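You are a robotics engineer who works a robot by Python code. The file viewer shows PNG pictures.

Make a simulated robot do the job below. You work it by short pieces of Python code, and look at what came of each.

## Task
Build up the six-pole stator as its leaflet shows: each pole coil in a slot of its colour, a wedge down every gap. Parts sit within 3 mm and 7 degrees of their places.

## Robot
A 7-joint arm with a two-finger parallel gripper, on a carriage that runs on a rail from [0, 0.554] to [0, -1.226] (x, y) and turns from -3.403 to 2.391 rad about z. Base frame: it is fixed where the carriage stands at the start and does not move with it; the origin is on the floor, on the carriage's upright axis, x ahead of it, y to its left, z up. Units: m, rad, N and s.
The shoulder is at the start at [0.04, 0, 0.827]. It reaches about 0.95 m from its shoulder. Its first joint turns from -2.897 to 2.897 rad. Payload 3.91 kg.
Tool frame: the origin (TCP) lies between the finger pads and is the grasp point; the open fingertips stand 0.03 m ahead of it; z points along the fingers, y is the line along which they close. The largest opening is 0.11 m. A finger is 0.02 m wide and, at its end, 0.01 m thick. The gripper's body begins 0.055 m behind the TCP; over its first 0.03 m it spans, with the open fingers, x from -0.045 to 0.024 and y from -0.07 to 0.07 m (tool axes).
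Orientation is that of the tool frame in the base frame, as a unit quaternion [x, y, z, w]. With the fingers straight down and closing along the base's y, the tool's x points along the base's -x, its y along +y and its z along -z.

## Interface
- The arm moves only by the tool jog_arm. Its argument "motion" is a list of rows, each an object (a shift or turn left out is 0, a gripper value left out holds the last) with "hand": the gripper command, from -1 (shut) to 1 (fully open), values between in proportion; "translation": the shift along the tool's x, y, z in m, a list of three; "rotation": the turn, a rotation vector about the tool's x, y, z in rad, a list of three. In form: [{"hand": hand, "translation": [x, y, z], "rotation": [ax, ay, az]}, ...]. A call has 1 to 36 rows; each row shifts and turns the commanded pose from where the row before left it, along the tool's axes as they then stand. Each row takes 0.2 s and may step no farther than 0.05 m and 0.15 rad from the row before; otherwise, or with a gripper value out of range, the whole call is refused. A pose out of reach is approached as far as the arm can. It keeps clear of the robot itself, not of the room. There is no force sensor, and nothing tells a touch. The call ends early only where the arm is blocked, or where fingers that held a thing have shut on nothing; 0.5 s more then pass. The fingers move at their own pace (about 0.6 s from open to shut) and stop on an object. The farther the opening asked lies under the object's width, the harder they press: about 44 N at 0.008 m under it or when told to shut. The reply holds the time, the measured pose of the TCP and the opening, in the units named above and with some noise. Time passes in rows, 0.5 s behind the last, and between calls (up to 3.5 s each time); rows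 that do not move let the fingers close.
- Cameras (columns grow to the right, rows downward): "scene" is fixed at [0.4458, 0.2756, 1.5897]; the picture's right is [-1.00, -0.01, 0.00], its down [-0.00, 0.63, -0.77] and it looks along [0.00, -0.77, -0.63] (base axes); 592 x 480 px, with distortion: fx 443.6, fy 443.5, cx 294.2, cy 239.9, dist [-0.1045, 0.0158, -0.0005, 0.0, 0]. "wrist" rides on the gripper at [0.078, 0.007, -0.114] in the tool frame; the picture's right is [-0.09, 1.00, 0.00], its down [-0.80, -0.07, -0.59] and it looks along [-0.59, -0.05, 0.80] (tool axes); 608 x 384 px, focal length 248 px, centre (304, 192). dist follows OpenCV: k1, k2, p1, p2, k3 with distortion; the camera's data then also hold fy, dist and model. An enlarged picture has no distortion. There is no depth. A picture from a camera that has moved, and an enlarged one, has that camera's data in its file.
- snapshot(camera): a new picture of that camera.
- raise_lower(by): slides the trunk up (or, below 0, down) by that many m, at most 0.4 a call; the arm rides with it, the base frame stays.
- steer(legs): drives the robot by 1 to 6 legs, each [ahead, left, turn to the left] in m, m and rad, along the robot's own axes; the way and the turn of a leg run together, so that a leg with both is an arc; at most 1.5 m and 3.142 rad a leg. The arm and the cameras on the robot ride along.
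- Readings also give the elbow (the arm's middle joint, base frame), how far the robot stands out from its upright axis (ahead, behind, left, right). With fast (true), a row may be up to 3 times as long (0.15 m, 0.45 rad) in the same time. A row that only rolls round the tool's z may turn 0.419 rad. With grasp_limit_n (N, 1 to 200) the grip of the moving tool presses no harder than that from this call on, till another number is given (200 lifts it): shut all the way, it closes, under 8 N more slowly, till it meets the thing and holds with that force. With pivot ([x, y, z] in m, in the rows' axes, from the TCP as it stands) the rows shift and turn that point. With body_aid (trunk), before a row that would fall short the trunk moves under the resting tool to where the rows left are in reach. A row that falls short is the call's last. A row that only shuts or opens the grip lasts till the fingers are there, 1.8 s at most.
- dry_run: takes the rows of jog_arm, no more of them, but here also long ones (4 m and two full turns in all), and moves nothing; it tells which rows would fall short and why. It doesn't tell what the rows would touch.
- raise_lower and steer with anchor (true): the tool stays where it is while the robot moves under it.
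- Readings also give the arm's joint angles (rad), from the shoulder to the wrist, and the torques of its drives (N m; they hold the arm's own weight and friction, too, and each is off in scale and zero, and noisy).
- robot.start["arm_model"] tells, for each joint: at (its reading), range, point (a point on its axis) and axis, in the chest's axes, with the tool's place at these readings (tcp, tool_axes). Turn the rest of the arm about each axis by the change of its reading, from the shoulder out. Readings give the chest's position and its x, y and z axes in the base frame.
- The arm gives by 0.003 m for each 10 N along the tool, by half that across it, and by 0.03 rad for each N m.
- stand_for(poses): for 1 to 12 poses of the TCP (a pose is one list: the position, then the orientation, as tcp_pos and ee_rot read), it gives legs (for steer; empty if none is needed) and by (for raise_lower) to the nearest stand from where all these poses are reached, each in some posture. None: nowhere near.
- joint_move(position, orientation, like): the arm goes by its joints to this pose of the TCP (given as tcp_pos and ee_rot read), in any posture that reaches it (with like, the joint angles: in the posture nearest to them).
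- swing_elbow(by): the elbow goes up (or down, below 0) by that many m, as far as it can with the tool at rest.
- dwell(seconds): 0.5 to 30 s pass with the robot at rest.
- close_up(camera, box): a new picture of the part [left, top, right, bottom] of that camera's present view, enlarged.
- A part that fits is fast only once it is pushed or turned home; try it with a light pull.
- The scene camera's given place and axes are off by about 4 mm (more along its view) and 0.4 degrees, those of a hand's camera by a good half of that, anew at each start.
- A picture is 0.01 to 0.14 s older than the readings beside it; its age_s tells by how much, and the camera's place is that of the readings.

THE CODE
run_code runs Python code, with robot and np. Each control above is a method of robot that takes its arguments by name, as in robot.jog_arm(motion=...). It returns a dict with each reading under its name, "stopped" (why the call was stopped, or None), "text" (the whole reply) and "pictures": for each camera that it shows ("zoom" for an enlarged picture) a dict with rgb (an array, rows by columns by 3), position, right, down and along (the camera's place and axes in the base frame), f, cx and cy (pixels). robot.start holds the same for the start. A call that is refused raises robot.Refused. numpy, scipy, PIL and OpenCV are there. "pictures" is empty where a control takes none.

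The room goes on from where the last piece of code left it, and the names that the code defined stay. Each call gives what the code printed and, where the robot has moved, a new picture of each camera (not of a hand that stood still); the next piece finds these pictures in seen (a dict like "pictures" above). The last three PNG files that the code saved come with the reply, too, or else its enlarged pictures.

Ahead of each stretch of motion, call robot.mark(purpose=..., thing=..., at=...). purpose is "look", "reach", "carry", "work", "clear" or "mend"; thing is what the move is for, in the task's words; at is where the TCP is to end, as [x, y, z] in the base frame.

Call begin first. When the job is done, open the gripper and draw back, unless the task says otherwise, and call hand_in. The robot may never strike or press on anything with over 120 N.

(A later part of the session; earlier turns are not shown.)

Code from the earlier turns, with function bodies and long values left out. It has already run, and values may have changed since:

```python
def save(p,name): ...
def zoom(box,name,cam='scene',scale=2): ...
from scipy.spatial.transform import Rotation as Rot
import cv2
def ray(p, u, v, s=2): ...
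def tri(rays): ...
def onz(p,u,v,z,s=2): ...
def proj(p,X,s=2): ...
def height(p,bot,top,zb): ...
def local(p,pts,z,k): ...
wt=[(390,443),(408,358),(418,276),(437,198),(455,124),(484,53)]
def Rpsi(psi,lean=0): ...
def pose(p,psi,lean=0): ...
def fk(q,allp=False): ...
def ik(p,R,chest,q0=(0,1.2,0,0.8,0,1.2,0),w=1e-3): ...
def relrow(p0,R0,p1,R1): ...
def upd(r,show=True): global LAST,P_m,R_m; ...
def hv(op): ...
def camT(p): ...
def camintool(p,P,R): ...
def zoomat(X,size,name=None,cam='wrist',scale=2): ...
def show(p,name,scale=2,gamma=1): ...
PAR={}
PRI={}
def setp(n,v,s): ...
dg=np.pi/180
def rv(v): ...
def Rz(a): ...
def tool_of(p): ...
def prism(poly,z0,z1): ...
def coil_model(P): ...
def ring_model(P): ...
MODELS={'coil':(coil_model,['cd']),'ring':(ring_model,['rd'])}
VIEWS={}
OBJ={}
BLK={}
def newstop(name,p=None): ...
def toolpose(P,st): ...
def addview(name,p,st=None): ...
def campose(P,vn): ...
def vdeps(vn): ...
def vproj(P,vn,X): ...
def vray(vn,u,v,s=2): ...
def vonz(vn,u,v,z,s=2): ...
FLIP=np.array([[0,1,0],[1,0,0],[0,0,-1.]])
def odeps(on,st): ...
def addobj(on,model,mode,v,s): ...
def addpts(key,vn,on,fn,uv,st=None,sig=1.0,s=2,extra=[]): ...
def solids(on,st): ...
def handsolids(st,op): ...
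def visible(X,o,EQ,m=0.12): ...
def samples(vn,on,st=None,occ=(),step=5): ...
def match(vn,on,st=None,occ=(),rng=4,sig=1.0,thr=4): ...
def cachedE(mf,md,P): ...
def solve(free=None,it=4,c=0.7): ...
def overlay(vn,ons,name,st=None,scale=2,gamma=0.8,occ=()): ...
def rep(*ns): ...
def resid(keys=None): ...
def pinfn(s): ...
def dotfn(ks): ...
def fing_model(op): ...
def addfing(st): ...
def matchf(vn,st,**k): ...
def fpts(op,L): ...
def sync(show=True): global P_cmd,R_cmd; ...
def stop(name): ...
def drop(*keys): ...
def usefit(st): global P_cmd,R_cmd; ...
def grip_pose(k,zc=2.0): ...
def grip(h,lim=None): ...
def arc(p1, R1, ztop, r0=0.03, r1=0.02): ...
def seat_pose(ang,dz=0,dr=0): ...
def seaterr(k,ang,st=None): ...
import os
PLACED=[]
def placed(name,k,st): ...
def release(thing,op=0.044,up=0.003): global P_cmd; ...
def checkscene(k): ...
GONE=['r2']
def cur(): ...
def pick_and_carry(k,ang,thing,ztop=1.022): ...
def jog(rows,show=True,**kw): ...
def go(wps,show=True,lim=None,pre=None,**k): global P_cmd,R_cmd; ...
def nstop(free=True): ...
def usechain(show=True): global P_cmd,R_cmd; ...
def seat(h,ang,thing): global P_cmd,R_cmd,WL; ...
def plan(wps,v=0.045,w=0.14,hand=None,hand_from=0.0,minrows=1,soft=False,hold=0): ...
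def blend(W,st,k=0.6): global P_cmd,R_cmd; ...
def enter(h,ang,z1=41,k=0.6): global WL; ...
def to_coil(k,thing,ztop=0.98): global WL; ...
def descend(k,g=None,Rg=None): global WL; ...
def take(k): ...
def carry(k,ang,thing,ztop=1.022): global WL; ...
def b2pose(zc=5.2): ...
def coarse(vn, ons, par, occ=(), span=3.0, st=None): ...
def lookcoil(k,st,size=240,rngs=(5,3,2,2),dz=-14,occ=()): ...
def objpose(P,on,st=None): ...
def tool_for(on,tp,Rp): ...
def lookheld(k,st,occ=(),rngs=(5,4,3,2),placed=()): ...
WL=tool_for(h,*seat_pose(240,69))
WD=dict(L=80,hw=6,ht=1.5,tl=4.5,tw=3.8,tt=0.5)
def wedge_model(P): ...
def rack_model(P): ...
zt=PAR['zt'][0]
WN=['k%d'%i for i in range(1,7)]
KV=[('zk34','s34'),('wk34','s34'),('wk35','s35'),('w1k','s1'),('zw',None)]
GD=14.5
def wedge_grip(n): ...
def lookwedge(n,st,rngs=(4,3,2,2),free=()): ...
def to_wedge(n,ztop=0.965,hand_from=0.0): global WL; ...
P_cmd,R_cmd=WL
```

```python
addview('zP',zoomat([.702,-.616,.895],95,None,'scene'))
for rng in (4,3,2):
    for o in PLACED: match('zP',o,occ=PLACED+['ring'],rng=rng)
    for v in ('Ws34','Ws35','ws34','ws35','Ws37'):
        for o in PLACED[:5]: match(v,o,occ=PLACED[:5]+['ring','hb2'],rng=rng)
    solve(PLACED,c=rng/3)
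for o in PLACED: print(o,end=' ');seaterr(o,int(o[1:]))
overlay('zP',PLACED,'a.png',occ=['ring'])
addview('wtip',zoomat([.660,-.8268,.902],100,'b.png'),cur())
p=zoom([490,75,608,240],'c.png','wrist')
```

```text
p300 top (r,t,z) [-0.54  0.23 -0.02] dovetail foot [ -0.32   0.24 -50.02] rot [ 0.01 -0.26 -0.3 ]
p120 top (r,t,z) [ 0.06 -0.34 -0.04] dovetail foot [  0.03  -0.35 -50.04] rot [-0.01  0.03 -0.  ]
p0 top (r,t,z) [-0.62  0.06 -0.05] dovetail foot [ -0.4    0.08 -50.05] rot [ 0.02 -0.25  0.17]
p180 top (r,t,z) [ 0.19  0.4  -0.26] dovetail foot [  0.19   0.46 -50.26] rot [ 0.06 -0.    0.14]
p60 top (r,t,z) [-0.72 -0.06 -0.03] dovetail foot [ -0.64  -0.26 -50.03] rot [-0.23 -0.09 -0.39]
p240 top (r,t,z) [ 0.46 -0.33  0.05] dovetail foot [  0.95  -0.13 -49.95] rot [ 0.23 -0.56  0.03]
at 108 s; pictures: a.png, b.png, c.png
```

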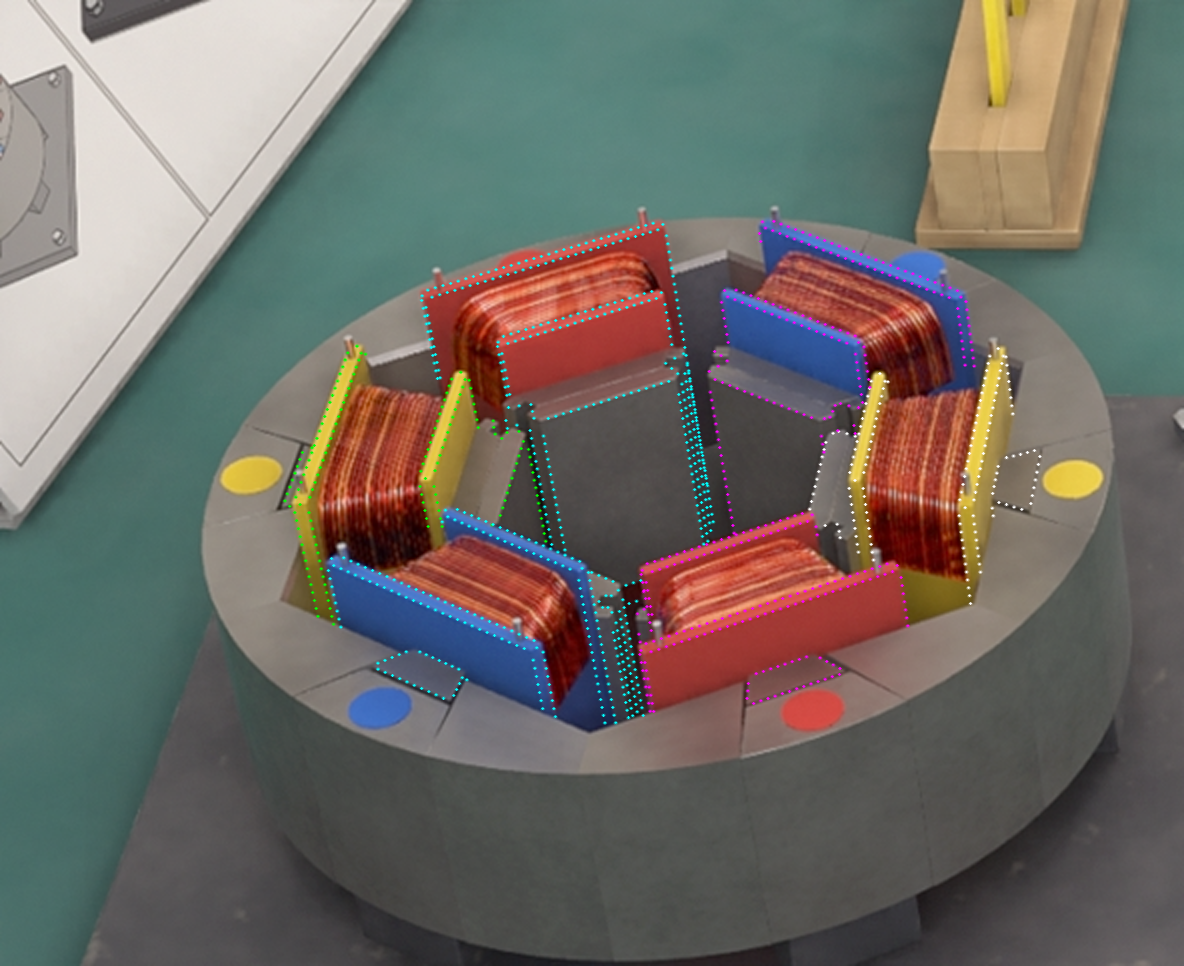

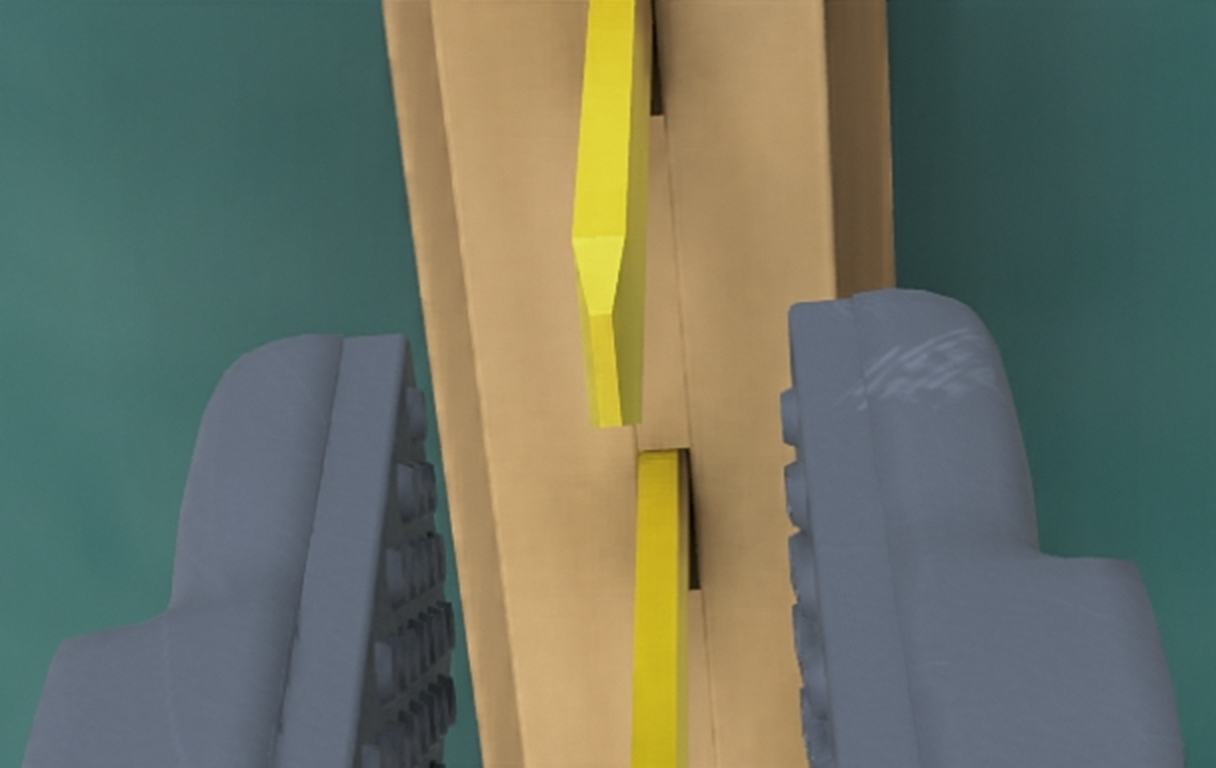

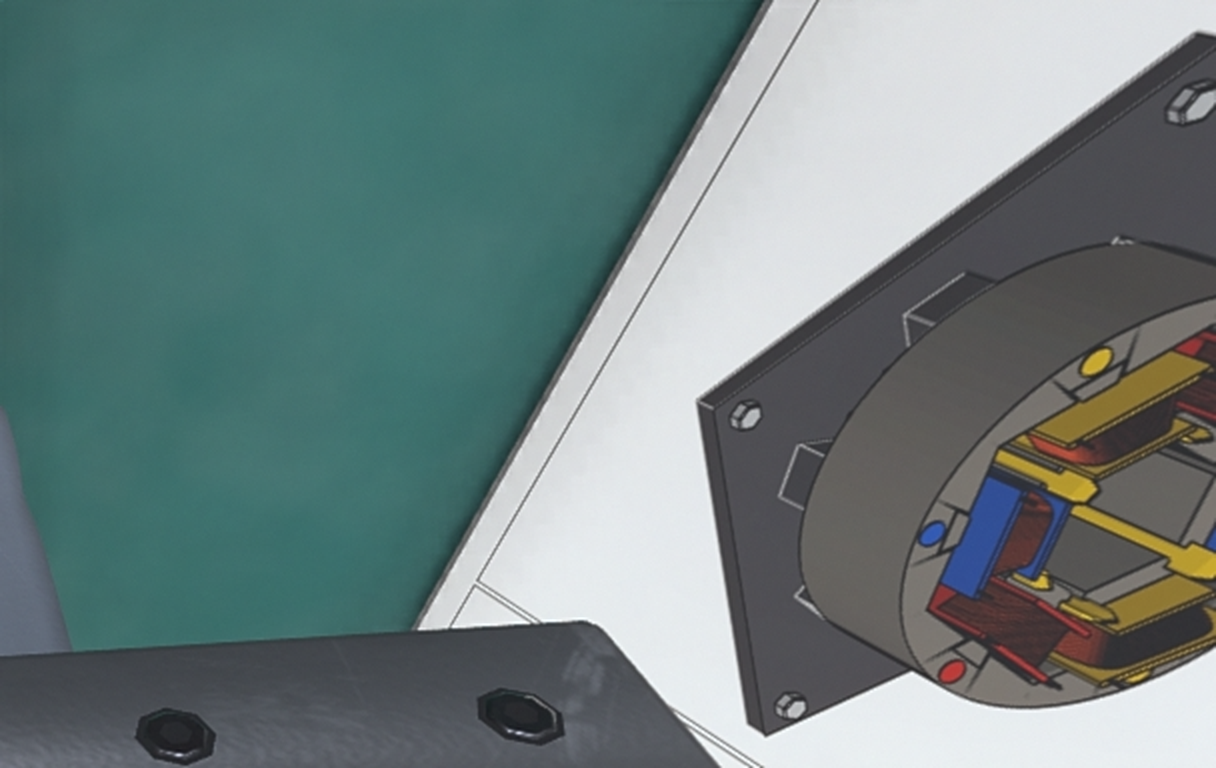

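```python
def wedge_model(P):
    L,hw,ht,tl,tw,tt=P['wd'];E=[];C=[(1,1),(1,-1),(-1,-1),(-1,1)];V=[]
    for i,(a,b) in enumerate(C):
        q=[[a*tt,b*tw,0],[a*ht,b*hw,-tl],[a*ht,b*hw,-L+tl],[a*tt,b*tw,-L]];V+=q
        E+=[q[0:2],q[1:3],q[2:4]];c,d=C[(i+1)%4]
        E+=[[q[0],[c*tt,d*tw,0]],[q[3],[c*tt,d*tw,-L]]]
    for b in (1,-1): E.append([[ht,b*hw,-tl],[-ht,b*hw,-tl]])
    return np.array(E,float),[np.array(V,float)]
MODELS['wedge']=(wedge_model,['wd'])
setp('wd',[80,6,1.5,5,3.5,.55],[3,.3,.1,.6,.4,.08])
def tipfn(P):
    L,hw,ht,tl,tw,tt=P['wd'];return [[-ht,hw,-tl],[ht,hw,-tl],[-tt,tw,0],[tt,tw,0],[-tt,-tw,0],[tt,-tw,0]]
addpts('wt','wtip','k1',tipfn,[(573,239),(625,235),(591,316),(611,314),(599,428),(621,426)],sig=0.7)
solve(['k1','wd'])
for rng in (3,2,2):
    for v,s in KV[1:]+[('wtip','s38'),('ws38','s38'),('zs38','s38')]:
        for o in WN:
            if (v in('w1k','wtip','ws38','zs38')) and o in WN[2:]: continue
            match(v,o,s,occ=WN+['rack'],rng=rng)
    solve(WN+['wd','st_s38'],c=rng/3,it=3)
rep('k1','k2','wd')
def groove(o,s,z=0):
    hf,hc,tf,wo,wi,D,dd,wn,we,Ds,ws,g1,g2,g3,gd,ch,cw=PAR['cd']
    q=np.array([-Ds,ws])+(g1+g2)/2*np.array([.866,.5])+gd/2*np.array([.5,-.866]);t,R=objpose(PAR,o);return t+R@[q[0],s*q[1],z]
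def gap_pose(ang,z=0,info=False):
    a,b='p%d'%((ang-30)%360),'p%d'%((ang+30)%360);A,B=groove(a,1,z),groove(b,-1,z);t,R=objpose(PAR,'ring');Rs=R@Rz(ang*dg)
    if info: print(ang,z,np.round(Rs.T@(A-t),2),np.round(Rs.T@(B-t),2))
    return (A+B)/2,Rs
for a in range(30,360,60): gap_pose(a,0,True);gap_pose(a,-50,True)
PSI={30:30,90:90,150:-30,210:30,270:90,330:-30}
def wedge_at(ang,tipz):
    # wedge pose with its tip tipz above the shoes
    c0,Rs=gap_pose(ang);c1,_=gap_pose(ang,-50);c=c0+(c1-c0)*np.clip(-tipz/100,0,.5);c[2]=c0[2]
    d=Rs.T@(groove('p%d'%((ang+30)%360),-1)-groove('p%d'%((ang-30)%360),1));yaw=np.clip(-0.4*d[0]/d[1],-2*dg,2*dg)
    R=Rs@Rz((PSI[ang]-ang)*dg+yaw);return c+R@[0,0,tipz+PAR['wd'][0]],R
def gaperr(h,ang,st=None):
    t,R=objpose(PAR,h,st);c,Rs=gap_pose(ang);Rw=Rs@Rz((PSI[ang]-ang)*dg);tip=Rs.T@(t+R@[0,0,-PAR['wd'][0]]-c)
    print('top (r,t,z)',np.round(Rs.T@(t-c),2),'tip',np.round(tip,2),'rot',np.round(np.degrees(Rot.from_matrix(Rw.T@R).as_rotvec()),2));return tip
DONE=[]
def lookgap(h,ang,st,rngs=(5,3,2,2),free=(),pics='ab'):
    t,R=objpose(PAR,h,st);c=(t+R@[0,0,-50])/1000;c[2]=max(c[2],.905)
    addview('w'+st,zoomat(c,130),st);addview('z'+st,zoomat(c,95,None,'scene'));addview('W'+st,zoomat(PAR['ring'][:3]/1000,380),st)
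    occ=[h,'ring']+PLACED+DONE;nb=['p%d'%((ang-30)%360),'p%d'%((ang+30)%360)]
    coarse('W'+st,['ring']+PLACED,'st_'+st,occ,3.5)
    for rng in rngs:
        for v in 'wz': match(v+st,h,st,rng=rng,occ=occ,sig=0.7)
        for o in ['ring']+PLACED: match('W'+st,o,st,rng=rng,occ=occ)
        for o in nb: match('w'+st,o,st,rng=rng,occ=occ)
        matchf('z'+st,st,rng=rng,sig=2,occ=occ)
        solve([h,'st_'+st]+nb+list(free),c=rng/3,it=3)
    rep(h,'st_'+st);resid([('w'+st,h),('z'+st,h),('W'+st,'ring')]+[('w'+st,o) for o in nb])
    for v,n in zip('wz','ab'):
        if n in pics: overlay(v+st,[h]+nb,n+'.png',st=st,occ=occ)
    return gaperr(h,ang,st)
def take_wedge(n):
    global WL
    blend(WL,cur(),0.7);g,Rg=wedge_grip(n);assert np.linalg.norm((g-P_cmd)[:2])<0.005
    WL=(g,Rg);r=go([WL],v=0.012,show=False);st=nstop();lookwedge(n,st);e=toolpose(PAR,st)[0]-g*1000;print('grip err',e)
    assert np.abs(e).max()<2 and np.median(np.abs(BLK[('w'+st,n)][0](PAR)))<0.5
    blend(WL,st,0.5);r=jog([{'hand':-1}]);assert 0.001<r['opening']<0.0045
    t,R=toolpose(PAR,st);tp,Rp=objpose(PAR,n);v=R.T@(tp-t);w=np.degrees(Rot.from_matrix(R.T@Rp@FLIP.T).as_rotvec())
    addobj('h'+n,'wedge','held',[v[0],0,v[2],0,w[1],0],[1,.3,.5,1.5,2,1]);GONE.append(n)
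def carry_wedge(n,ang,**k):
    global WL
    h='h'+n;WL=tool_for(h,*wedge_at(ang,6))
    robot.mark(purpose='carry',thing='wedge',at=tool_for(h,*wedge_at(ang,-50))[0].tolist())
    up=(P_cmd+[0,0,0.03],R_cmd);p0=P_cmd.copy()
    r=go([WL],v=0.004,pre=[(arc(WL[0]+[0,0,0.008],WL[1],1.025,r0=0.04,r1=0.015),dict(v=0.04,w=0.147,soft=True))])
    st=nstop();lookgap(h,ang,st,**k);print('landing',toolpose(PAR,st)[0]-WL[0]*1000)
take_wedge('k1');carry_wedge('k1',270,free=['wd']);rep('wd')
```

```text
k1 [ 660.05 -826.67  904.85   -0.04   -1.22   -0.13] +- [0.03 0.07 0.11 0.12 0.05 0.12]
k2 [ 660.04 -866.81  904.87    0.01   -1.22   -0.23] +- [0.04 0.09 0.11 0.15 0.06 0.16]
wd [80.01  6.04  1.54  5.16  3.53  0.64] +- [3.   0.02 0.01 0.08 0.03 0.02]
30 0 [40.51 -4.35 -0.18] [40.31  4.38 -0.02]
30 -50 [ 40.71  -4.45 -50.18] [ 40.48   4.24 -50.02]
90 0 [40.67 -4.22 -0.15] [41.33  4.39 -0.02]
90 -50 [ 40.63  -4.44 -50.15] [ 41.31   4.37 -50.02]
150 0 [40.99 -4.98 -0.03] [41.15  5.05 -0.28]
150 -50 [ 40.97  -4.98 -50.03] [ 41.12   5.1  -50.28]
210 0 [41.4  -4.45 -0.24] [41.69  4.6  -0.33]
210 -50 [ 41.43  -4.4  -50.24] [ 42.02   5.02 -50.33]
270 0 [41.33 -5.18 -0.2 ] [40.37  4.69 -0.17]
270 -50 [ 41.86  -5.25 -50.19] [ 40.55   4.81 -50.16]
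330 0 [40.92 -4.08 -0.16] [40.63  4.34 -0.19]
330 -50 [ 41.12  -4.19 -50.16] [ 40.82   4.47 -50.19]
  cam-tcp [ 659.3 -826.9  920.4] err mm [-1.9  -0.26  0.09] rot err [ 0.03 -0.14 -0.05]
k1 [ 660.05 -826.67  904.85   -0.04   -1.22   -0.14] +- [0.01 0.04 0.08 0.1  0.03 0.1 ]
st_s39 [ 0.97 -0.48  0.55 -0.03  0.05 -0.01] +- [0.03 0.14 0.22 0.06 0.04 0.04]
('ws39', 'k1') 90 med 0.19; ('ws39', 'rack') 38 med 0.21; ('zs39', 'k1') 59 med 0.15; 
grip err [-0.9377 -0.7386  0.6436]
t 109.6 stop None tcp [ 0.6591 -0.8245  0.92  ] psi -0.00 z [ 0.0042  0.0014 -1.    ] open 0.0018
  q [0.065, 0.958, -0.286, 1.3, 0.295, 0.922, 1.162] tau [1.15, -23.73, -2.75, -6.83, 0.08, -0.24, 0.02] chest [-0.001, -0.6826, 1.125]
t 114.5 stop None tcp [ 0.7011 -0.6545  0.9959] psi 91.83 z [ 0.    -0.002 -1.   ] open 0.0018
  q [-0.019, 0.909, 0.035, 1.127, -0.033, 1.105, 0.028] tau [0.19, -24.27, -0.38, -7.6, -0.01, -0.21, 0.09] chest [-0.001, -0.6825, 1.125]
  cam-tcp [ 702.  -654.6  996.1] err mm [-0.31  2.42 -0.46] rot err [-0.07 -0.02 -0.22]
hk1 [-0.13  0.07 16.   -0.01 -0.04 -0.23] +- [0.15 0.04 0.29 0.04 0.17 0.2 ]
st_s40 [ 0.71 -0.49 -0.21 -0.09 -0.01  0.11] +- [0.07 0.1  0.07 0.05 0.04 0.03]
('ws40', 'hk1') 73 med 0.33; ('zs40', 'hk1') 65 med 0.36; ('Ws40', 'ring') 273 med 0.17; ('ws40', 'p240') 125 med 0.43; ('ws40', 'p300') 252 med 0.23; 
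top (r,t,z) [-2.02  1.3  85.47] tip [-1.81  1.35  7.05] rot [-0.04  0.15  2.13]
landing [ 0.3965  1.9287 -0.6707]
wd [78.42  6.05  1.54  5.15  3.53  0.64] +- [0.36 0.02 0.01 0.05 0.03 0.02]
at 115 s; pictures: scene, wrist, a.png, b.png
```

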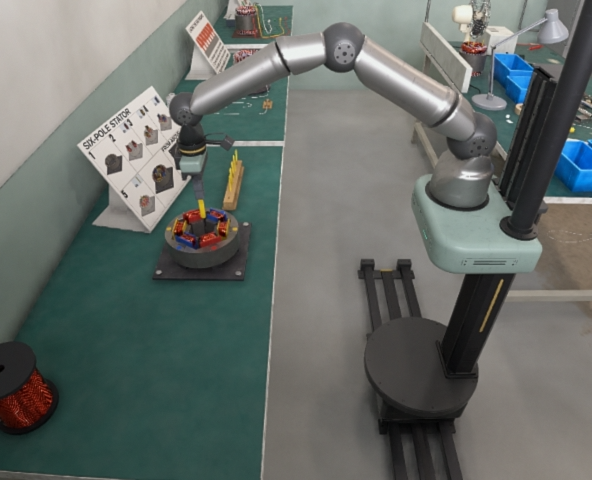

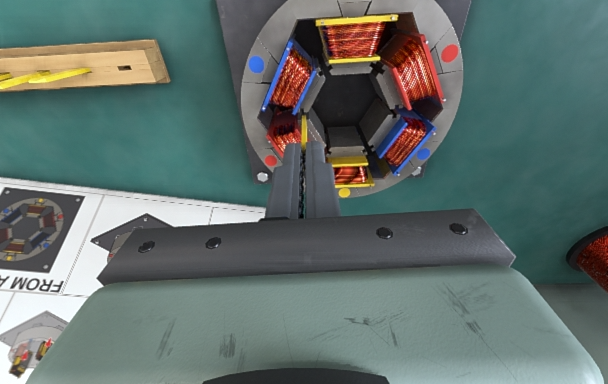

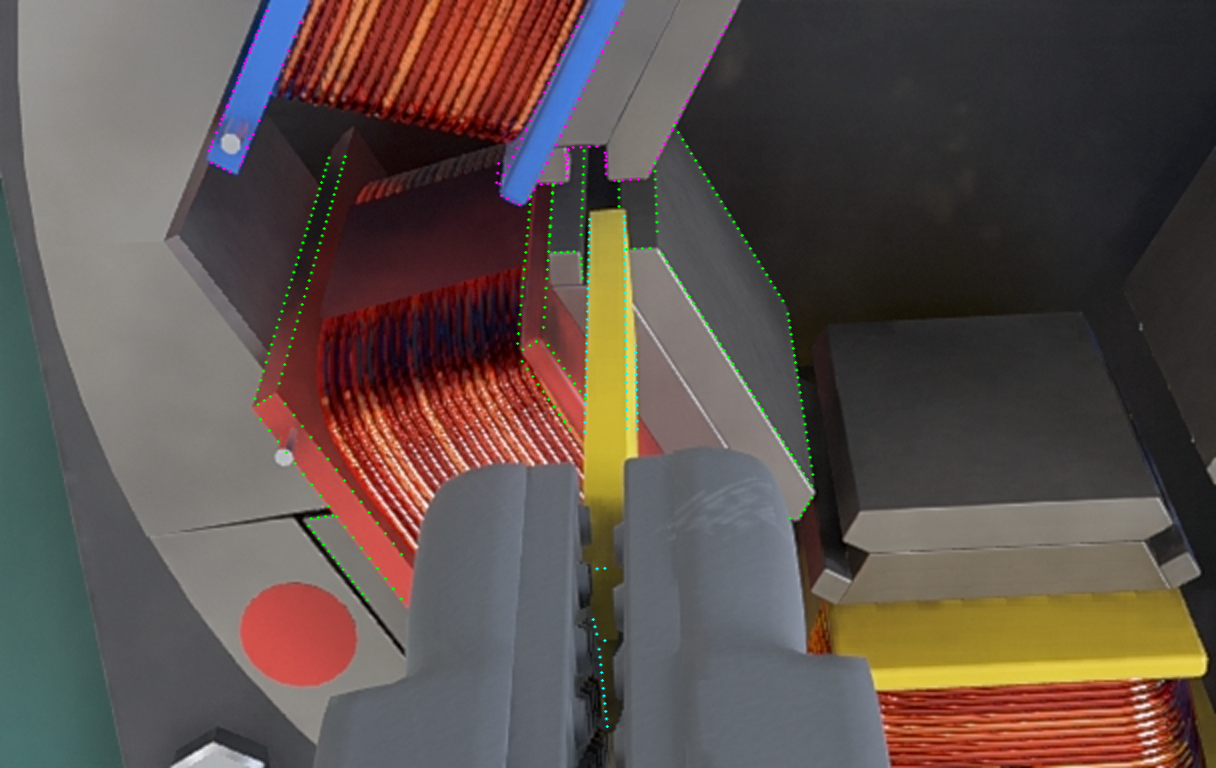

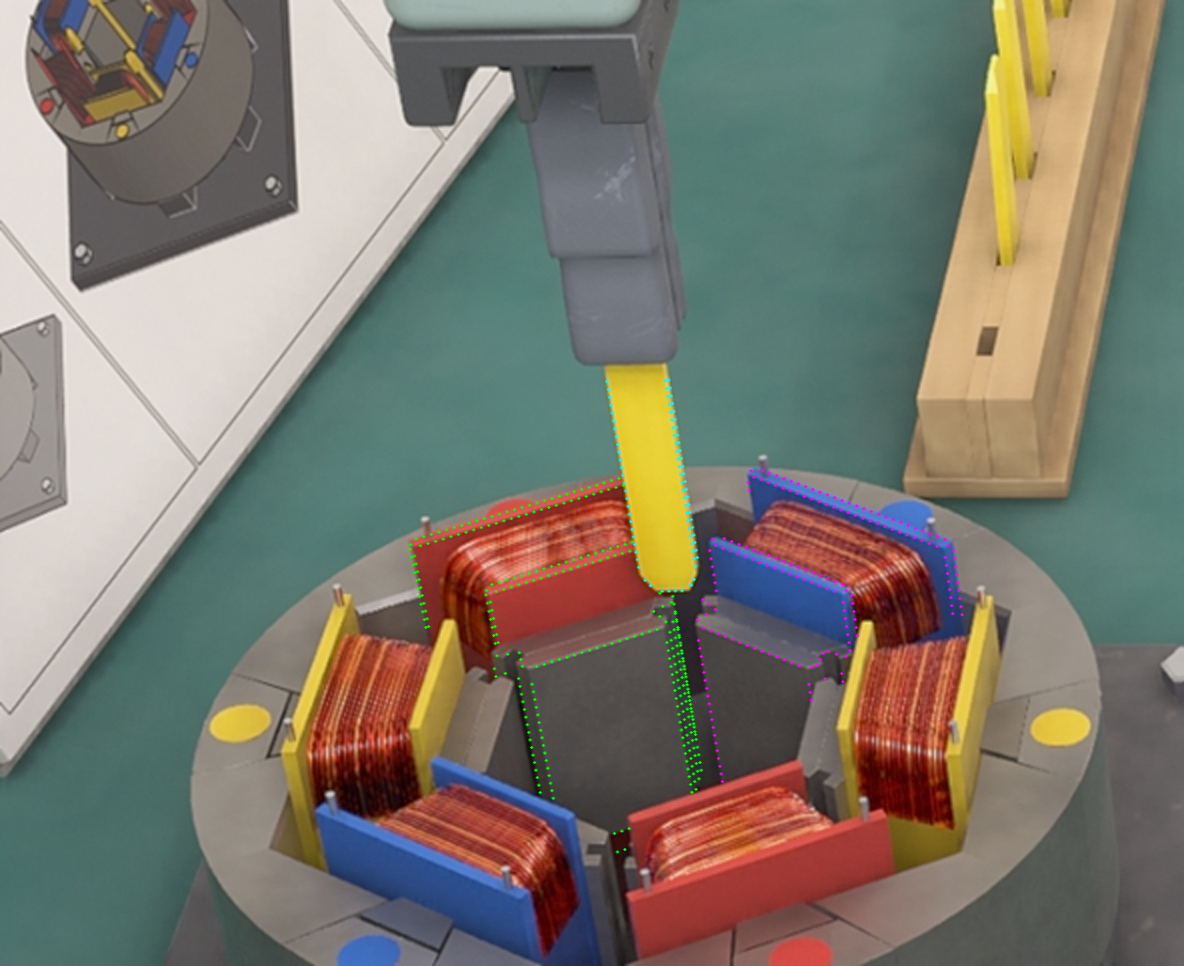

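```python
_wm=wedge_model
def wedge_model2(P):
    E,S=_wm(P);L,hw,ht,tl,tw,tt=P['wd']
    return np.concatenate([E,[[[ht,b*hw,-L+tl],[-ht,b*hw,-L+tl]] for b in (1,-1)]]),S
MODELS['wedge']=(wedge_model2,['wd'])
def align(n,ang,k=0.8,z=2.0,**kw):
    global WL
    h='h'+n;blend(WL,cur(),k);WL=tool_for(h,*wedge_at(ang,z));assert np.linalg.norm(WL[0]-P_cmd)<0.012
    r=go([WL],v=0.004,minrows=2,show=False);return lookgap(h,ang,nstop(),**kw)
tip=align('k1',270,pics='a')
```

```text
cam-tcp [ 701.4 -658.8  989.6] err mm [ 0.01 -1.65 -1.31] rot err [-0.14  0.11  0.15]
hk1 [-0.14  0.05 16.03 -0.03 -0.01 -0.16] +- [0.06 0.02 0.11 0.03 0.07 0.14]
st_s41 [ 0.01  2.14  0.29 -0.03 -0.08  0.08] +- [0.06 0.07 0.06 0.04 0.04 0.02]
('ws41', 'hk1') 77 med 0.32; ('zs41', 'hk1') 66 med 0.30; ('Ws41', 'ring') 284 med 0.16; ('ws41', 'p240') 141 med 0.25; ('ws41', 'p300') 232 med 0.18; 
top (r,t,z) [-0.39  0.02 79.34] tip [-0.19 -0.07  0.92] rot [0.07 0.15 2.07]
at 116 s; pictures: scene, wrist, a.png
```

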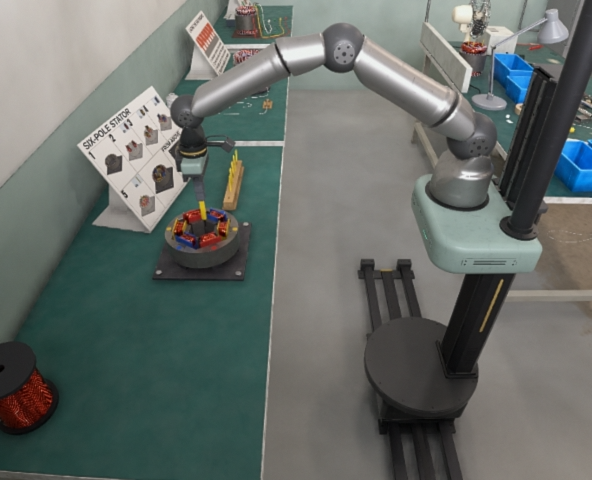

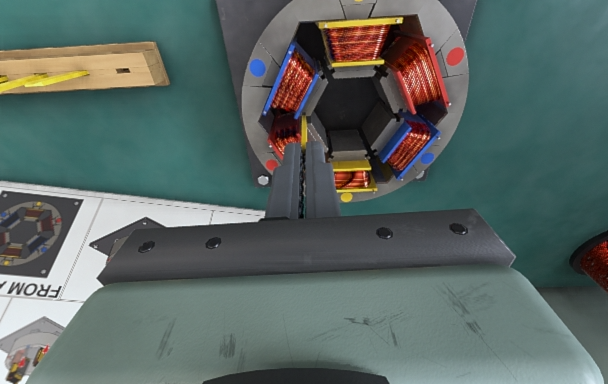

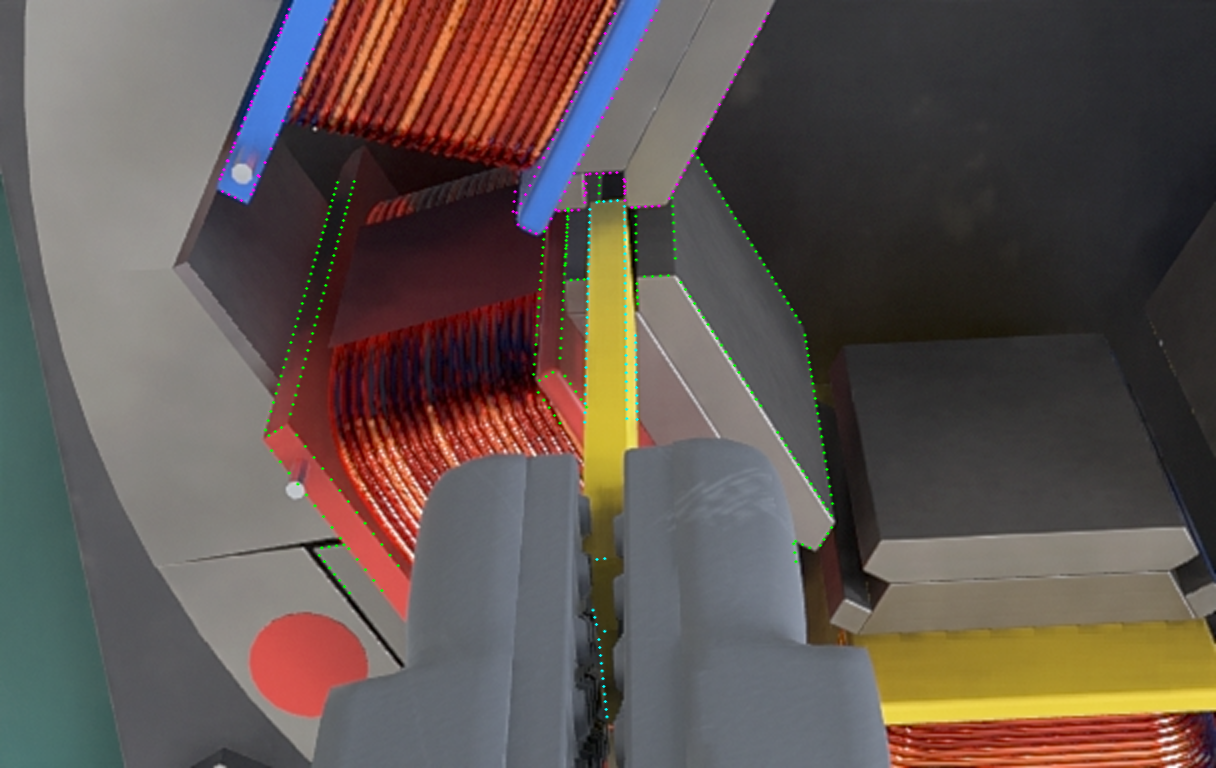

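```python
def feed(n,ang,pics='ab'):
    global WL,P_cmd,R_cmd
    h='h'+n;blend(WL,cur(),0.6);zend=PAR['ring'][2]+14+1.5+30-PAR[h][2]-PAR['wd'][0]-gap_pose(ang)[0][2]
    robot.mark(purpose='work',thing='wedge',at=tool_for(h,*wedge_at(ang,zend))[0].tolist())
    WL=tool_for(h,*wedge_at(ang,-9));W2=tool_for(h,*wedge_at(ang,zend));r=go([WL],v=0.005)
    addobj(h+'b','wedge','held',PAR[h],[.5,.2,1,1,2,1]);tip=lookgap(h+'b',ang,nstop(False),pics=pics)
    assert tip[2]<-7 and abs(tip[0])<1 and abs(tip[1])<1.3
    P_cmd,R_cmd=WL;WL=W2;r=go([WL],v=0.012)
    addobj(h+'c','wedge','held',PAR[h+'b'],[.3,.1,.3,.3,.5,.5]);st=nstop(False);tip=lookgap(h+'c',ang,st,pics=pics);print('landing',toolpose(PAR,st)[0]-WL[0]*1000)
feed('k1',270)
```

```text
t 116.7 stop None tcp [ 0.6995 -0.6585  0.9808] psi 91.49 z [ 0.0019  0.01   -0.9999] open 0.0018
  q [-0.009, 0.925, 0.038, 1.143, -0.024, 1.073, 0.024] tau [1.71, -24.62, -1.0, -7.24, -0.18, -0.1, 0.02] chest [-0.0011, -0.6825, 1.125]
  cam-tcp [ 700.9 -658.8  979. ] err mm [-0.57 -1.75 -0.89] rot err [ 0.54 -0.03 -0.13]
hk1b [-0.12 -0.01 16.04 -0.36  0.03 -0.37] +- [0.09 0.03 0.15 0.04 0.09 0.18]
st_s42 [ 1.12  0.62  1.45 -0.03  0.03 -0.  ] +- [0.06 0.06 0.06 0.03 0.04 0.02]
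('ws42', 'hk1b') 77 med 0.15; ('zs42', 'hk1b') 60 med 0.34; ('Ws42', 'ring') 268 med 0.15; ('ws42', 'p240') 156 med 0.34; ('ws42', 'p300') 199 med 0.16; 
top (r,t,z) [ 1.06  0.53 69.96] tip [-0.09  0.47 -8.45] rot [ 0.03 -0.84  1.79]
t 118.0 stop None tcp [ 0.7006 -0.6572  0.9412] psi 91.38 z [ 0.  0. -1.] open 0.0018
  q [-0.016, 0.979, 0.033, 1.154, -0.031, 1.009, 0.031] tau [0.79, -25.76, -0.53, -7.29, 0.04, -0.35, 0.02] chest [-0.001, -0.6825, 1.125]
  cam-tcp [ 702.5 -657.7  942.3] err mm [ 1.09 -0.61  2.22] rot err [ 0.08 -0.01 -0.1 ]
hk1c [-0.09 -0.01 15.94 -0.42  0.08 -0.37] +- [0.11 0.03 0.19 0.11 0.3  0.41]
st_s43 [ 0.18 -0.   -1.54 -0.02 -0.    0.03] +- [0.04 0.03 0.05 0.03 0.04 0.02]
('ws43', 'hk1c') 23 med 0.29; ('zs43', 'hk1c') 12 med 0.43; ('Ws43', 'ring') 236 med 0.24; ('ws43', 'p240') 153 med 0.41; ('ws43', 'p300') 68 med 0.57; 
top (r,t,z) [ 0.68  1.24 30.39] tip [  0.06   1.13 -48.03] rot [ 0.07 -0.46  1.86]
landing [ 1.2709 -0.6116  0.6844]
at 118 s; pictures: scene, wrist, a.png, b.png
```

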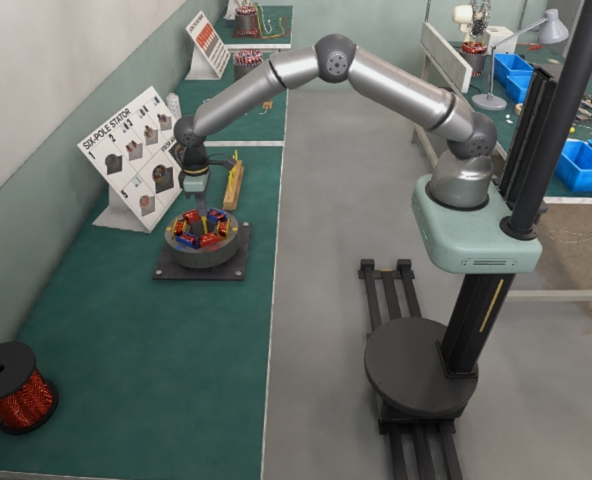

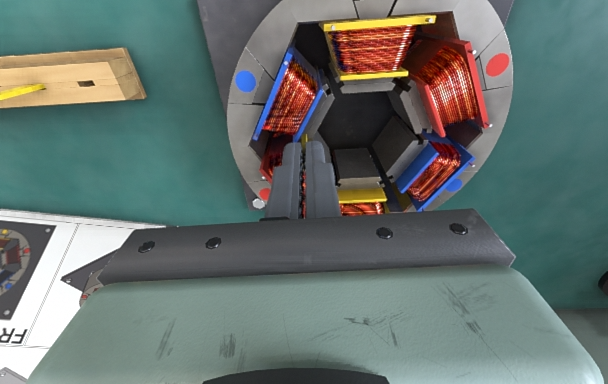

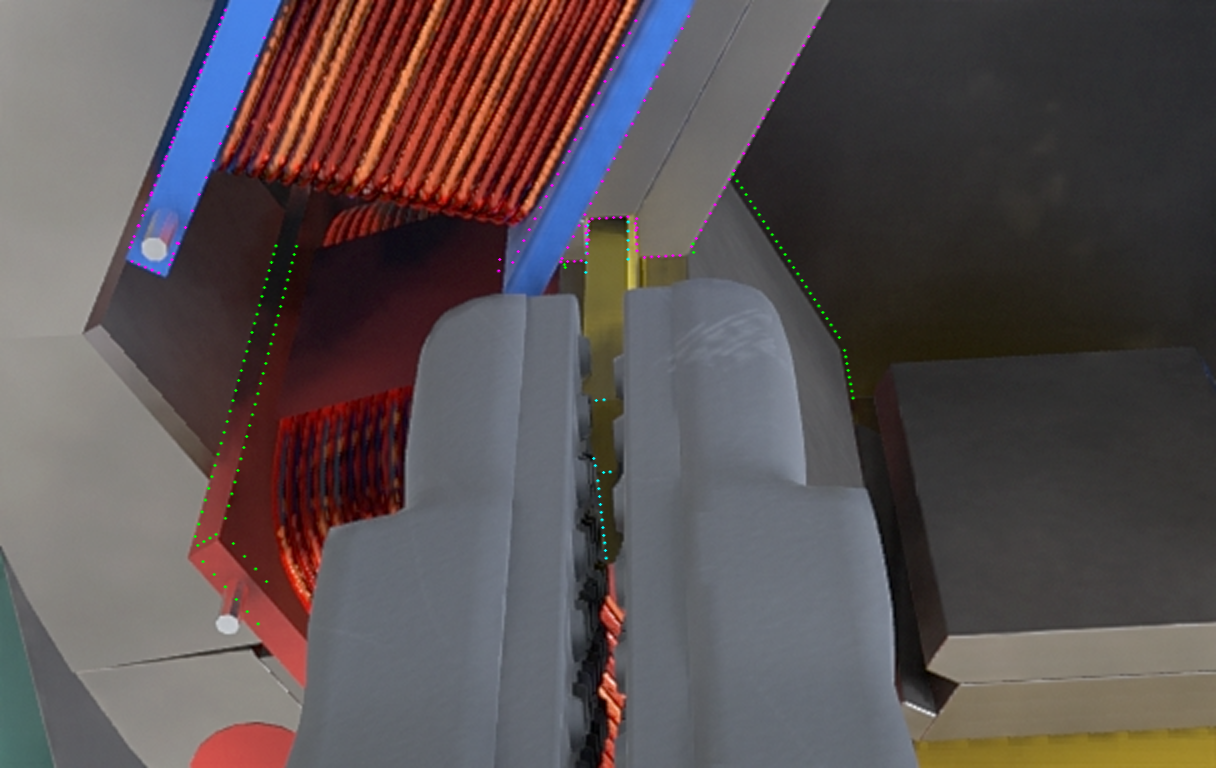

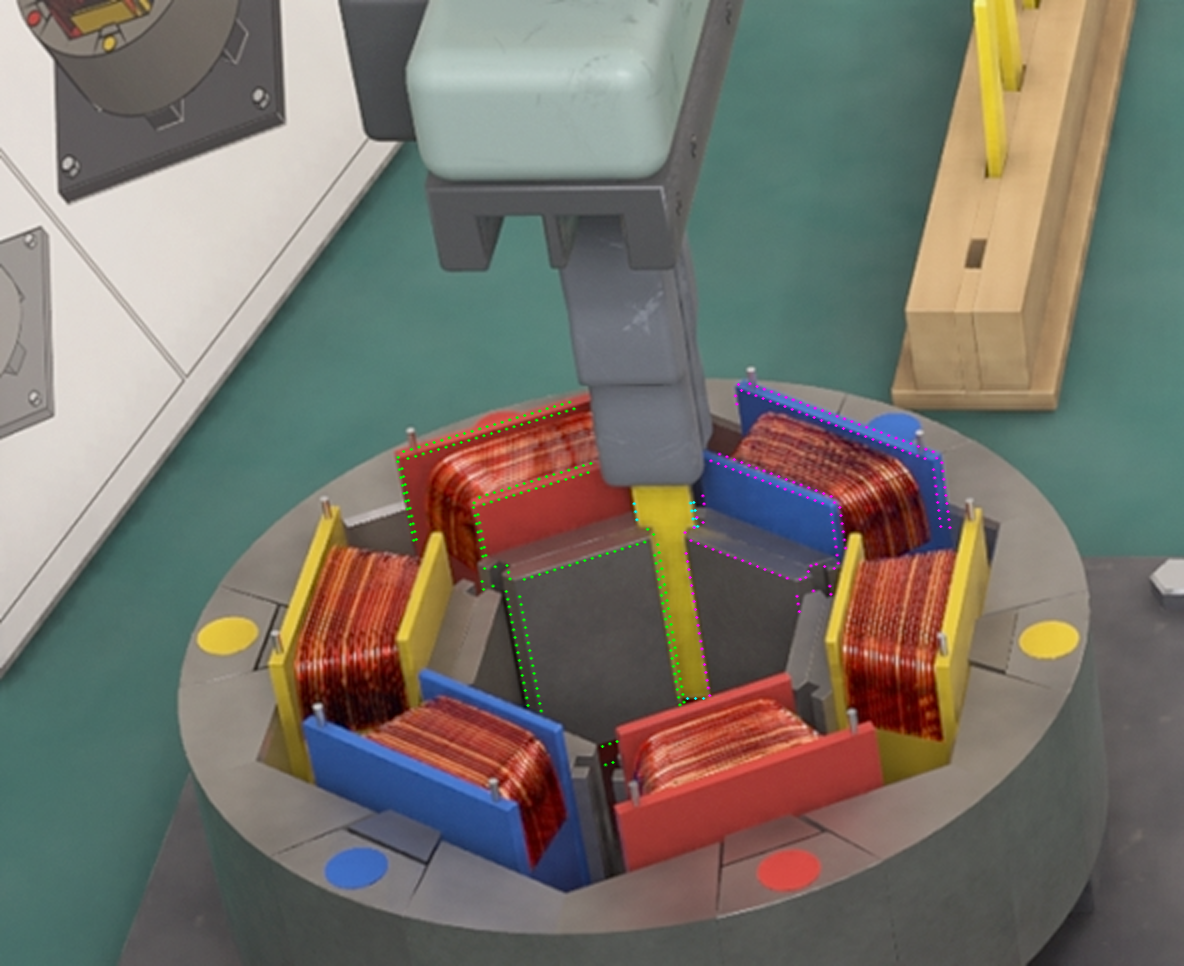

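```python
def forget(ons):
    for k in list(BLK):
        if isinstance(k,tuple) and k[1] in ons: drop(k)
    for o in ons: PRI[o]=(PAR[o].copy(),np.array([.5,.5,.2,.4,.4,1.]))
P_cmd,R_cmd=WL
robot.mark(purpose='clear',thing='wedge',at=(P_cmd+[0,0,0.02]).tolist())
r=jog([{'hand':hv(0.016)}])
st=nstop(False)
c,_=gap_pose(270);addview('w'+st,zoomat(c/1000+[0,0,.012],130,'a.png'),st);addview('z'+st,zoomat(c/1000,95,'b.png','scene'))
```

```text
t 118.6 stop None tcp [ 0.7006 -0.6573  0.9412] psi 91.38 z [-0.     0.002 -1.   ] open 0.0158
  q [-0.016, 0.979, 0.033, 1.154, -0.031, 1.009, 0.031] tau [0.64, -24.94, -0.43, -7.53, 0.04, -0.2, 0.1] chest [-0.001, -0.6825, 1.125]
  cam-tcp [ 702.6 -657.8  942.4] err mm [ 1.11 -0.7   2.24] rot err [ 0.09 -0.02 -0.1 ]
at 119 s; pictures: scene, wrist, a.png, b.png
```

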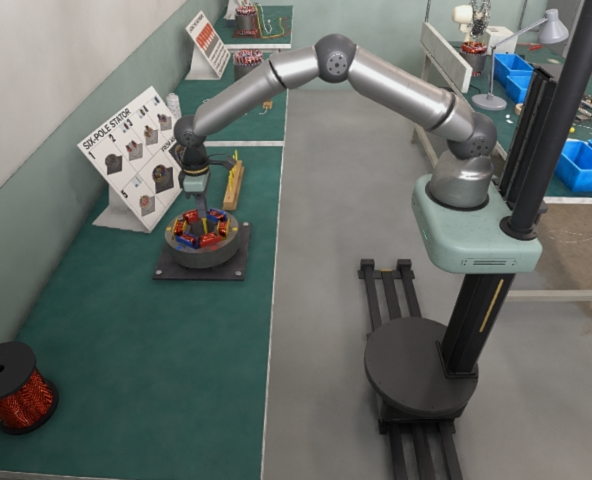

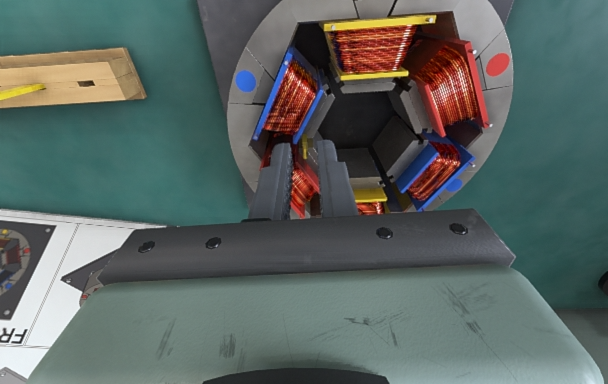

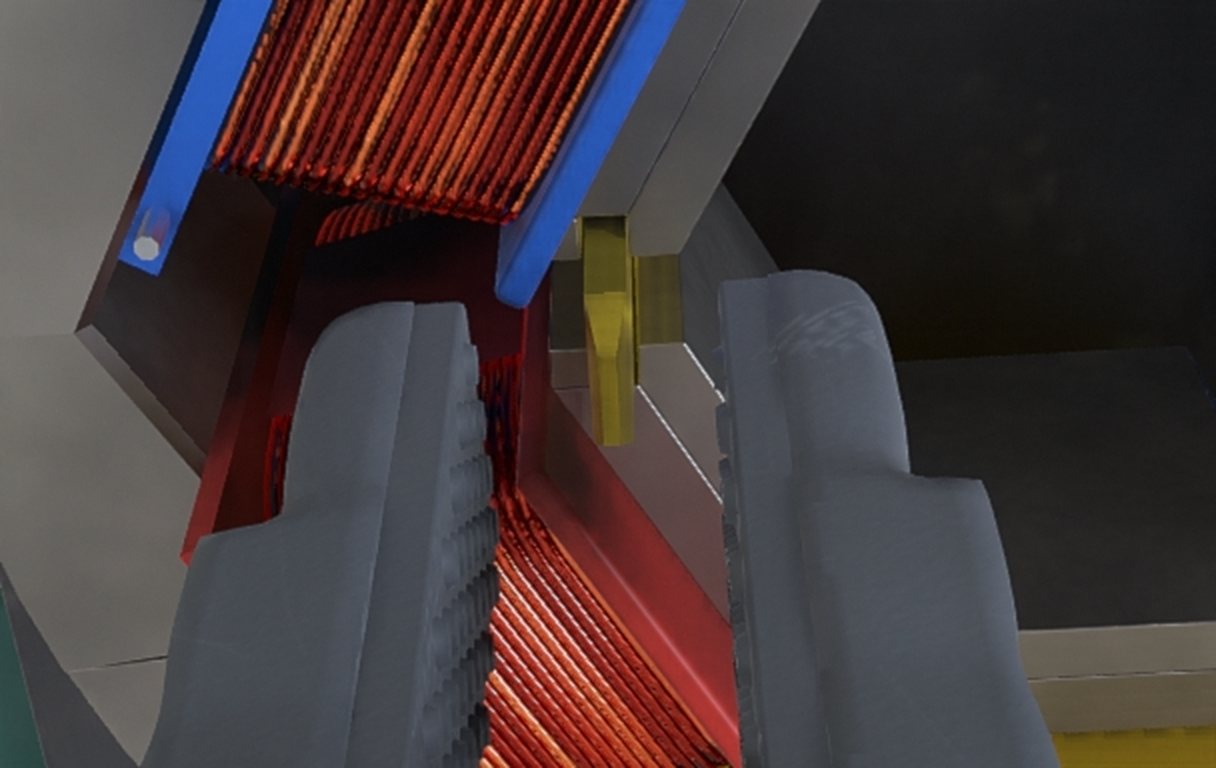

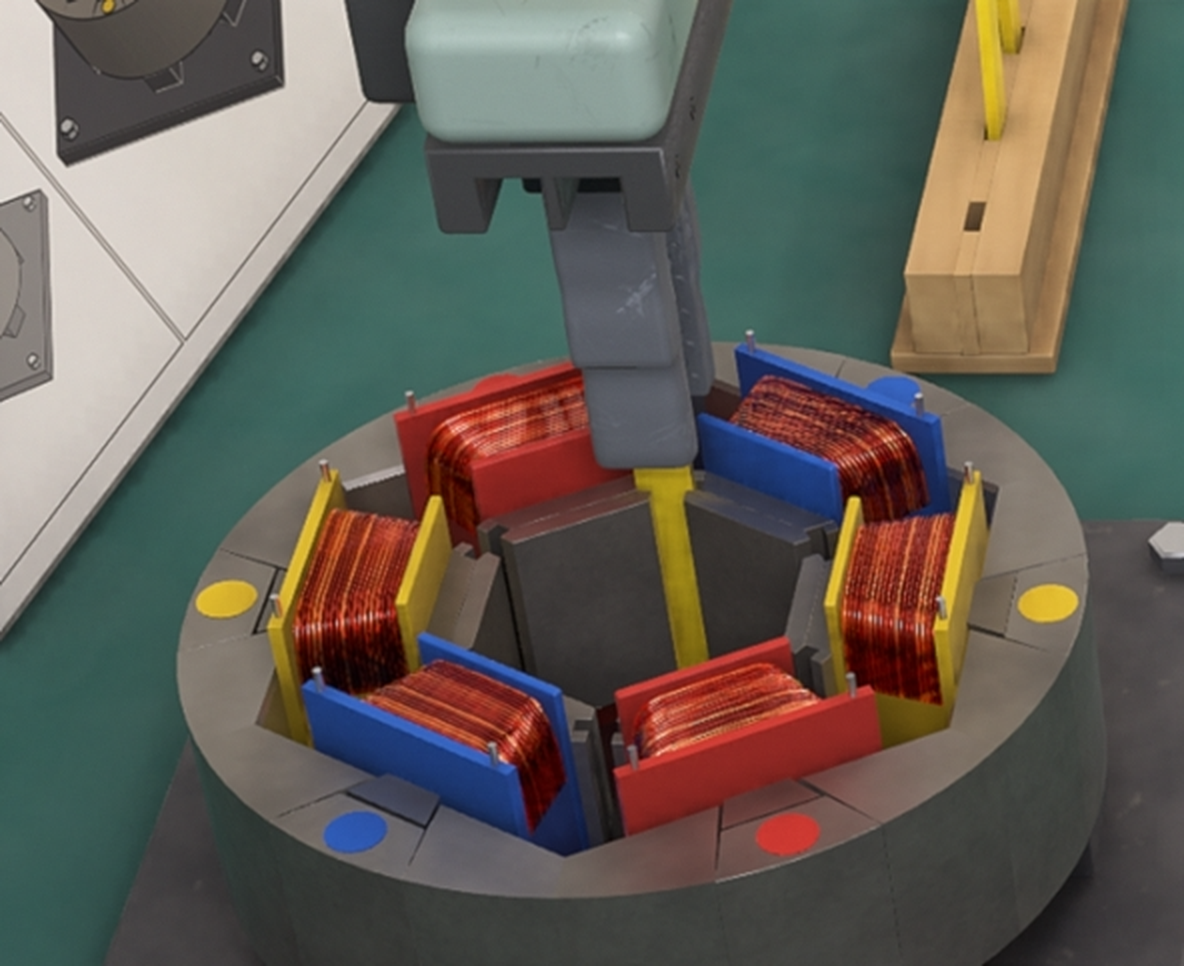

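```python
def edge_score(vn,on,st,occ):
    im=VIEWS[vn]['im']
    if 'g' not in VIEWS[vn]: VIEWS[vn]['g']=(np.stack([cv2.Sobel(c,cv2.CV_64F,1,0) for c in im]),np.stack([cv2.Sobel(c,cv2.CV_64F,0,1) for c in im]))
    gx,gy=VIEWS[vn]['g'];_,_,u,T=samples(vn,on,st,occ,step=2);N=T[:,::-1]*[1,-1];x,y=np.round(u).astype(int).T
    return np.sqrt(np.minimum(np.linalg.norm(gx[:,y,x]*N[:,0]+gy[:,y,x]*N[:,1],axis=0),150)).mean() if len(u)>10 else 0
def wedge_top(n,ang,st,prev):
    PAR['st_'+st]=PAR['st_'+prev].copy();c,Rs=gap_pose(ang);d='d%d'%ang
    addview('w'+st,zoomat(c/1000+[0,0,.012],130),st);addview('W'+st,zoomat(PAR['ring'][:3]/1000,380),st);addview('z'+st,zoomat(PAR['ring'][:3]/1000,95,None,'scene'))
    occ=['ring']+PLACED+DONE;forget(PLACED)
    for rng in (6,4,2):
        for o in ['ring']+PLACED:
            for v in 'Wwz': match(v+st,o,st,rng=rng,occ=occ)
        solve(['st_'+st]+PLACED,c=rng/3,it=3)
    c,Rs=gap_pose(ang);addobj(d,'wedge','free',[c[0],c[1],c[2]+12,0,0,PSI[ang]],[.4,.4,20,.7,.7,4])
    zs=np.arange(8,33,.5);sc=[]
    for z in zs: PAR[d][2]=c[2]+z;sc.append(edge_score('w'+st,d,st,occ))
    # far end of the yellow outline gives the height as well
    rgb=VIEWS['w'+st]['p']['rgb'].astype(float);m=(rgb[...,1]>0.72*rgb[...,0])&(rgb[...,2]<0.62*rgb[...,1])&(rgb[...,0]>45)
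    far=c+Rz(PSI[ang]*dg)@[0,-PAR['wd'][4],0];zz=np.arange(6,36,.1);u=np.round(vproj(PAR,'w'+st,far+np.outer(zz,[0,0,1]))).astype(int);y=m[np.clip(u[:,1],0,383),u[:,0]]
    zy=zz[np.argmin(y)] if not y.all() else 99
    PAR[d][2]=c[2]+zy if zy<35 else c[2]+zs[np.argmax(sc)]
    for rng in (4,2,2): match('w'+st,d,st,rng=rng,occ=occ);solve([d],c=rng/3)
    print('top above shoes: colour',round(zy,1),'search',zs[np.argmax(sc)],'fit',round(PAR[d][2]-PAR['ring'][2],2));gaperr(d,ang)
    overlay('w'+st,[d],'a.png',occ=occ)
    if d not in DONE: DONE.append(d)
    forget(PLACED);return PAR[d][2]-PAR['ring'][2]
wedge_top('k1',270,'s44','s43')
print('plate top corner',tri([vray('zr',1093,296),vray('w3r',211,268)]),'ring',PAR['ring'][2])
P0=vonz('zr',520,916,zt);o,d=vray('zr',520,888);t=(P0[1]-o[1])/d[1];print('plate top',o+t*d)
for a in range(30,360,60): gap_pose(a,0,True)
```

```text
top above shoes: colour 16.0 search 16.0 fit 15.45
top (r,t,z) [-0.03  0.2  15.66] tip [ -0.03   0.16 -62.76] rot [0.03 0.   0.03]
plate top corner (array([ 586.878 , -731.0128,  829.1153]), [0.0228, 0.0228]) ring 894.6245728923046
plate top [ 700.2738 -502.2413  829.7116]
30 0 [40.62 -4.19  0.01] [40.34  4.32 -0.03]
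90 0 [40.61 -4.26 -0.14] [41.36  4.3  -0.02]
150 0 [40.9  -5.04 -0.02] [41.17  5.09 -0.1 ]
210 0 [41.42 -4.43 -0.11] [41.68  4.51 -0.09]
270 0 [41.25 -5.22 -0.19] [41.    5.32 -0.21]
330 0 [41.65 -4.24 -0.21] [40.56  4.53 -0.04]
at 119 s; pictures: a.png
```

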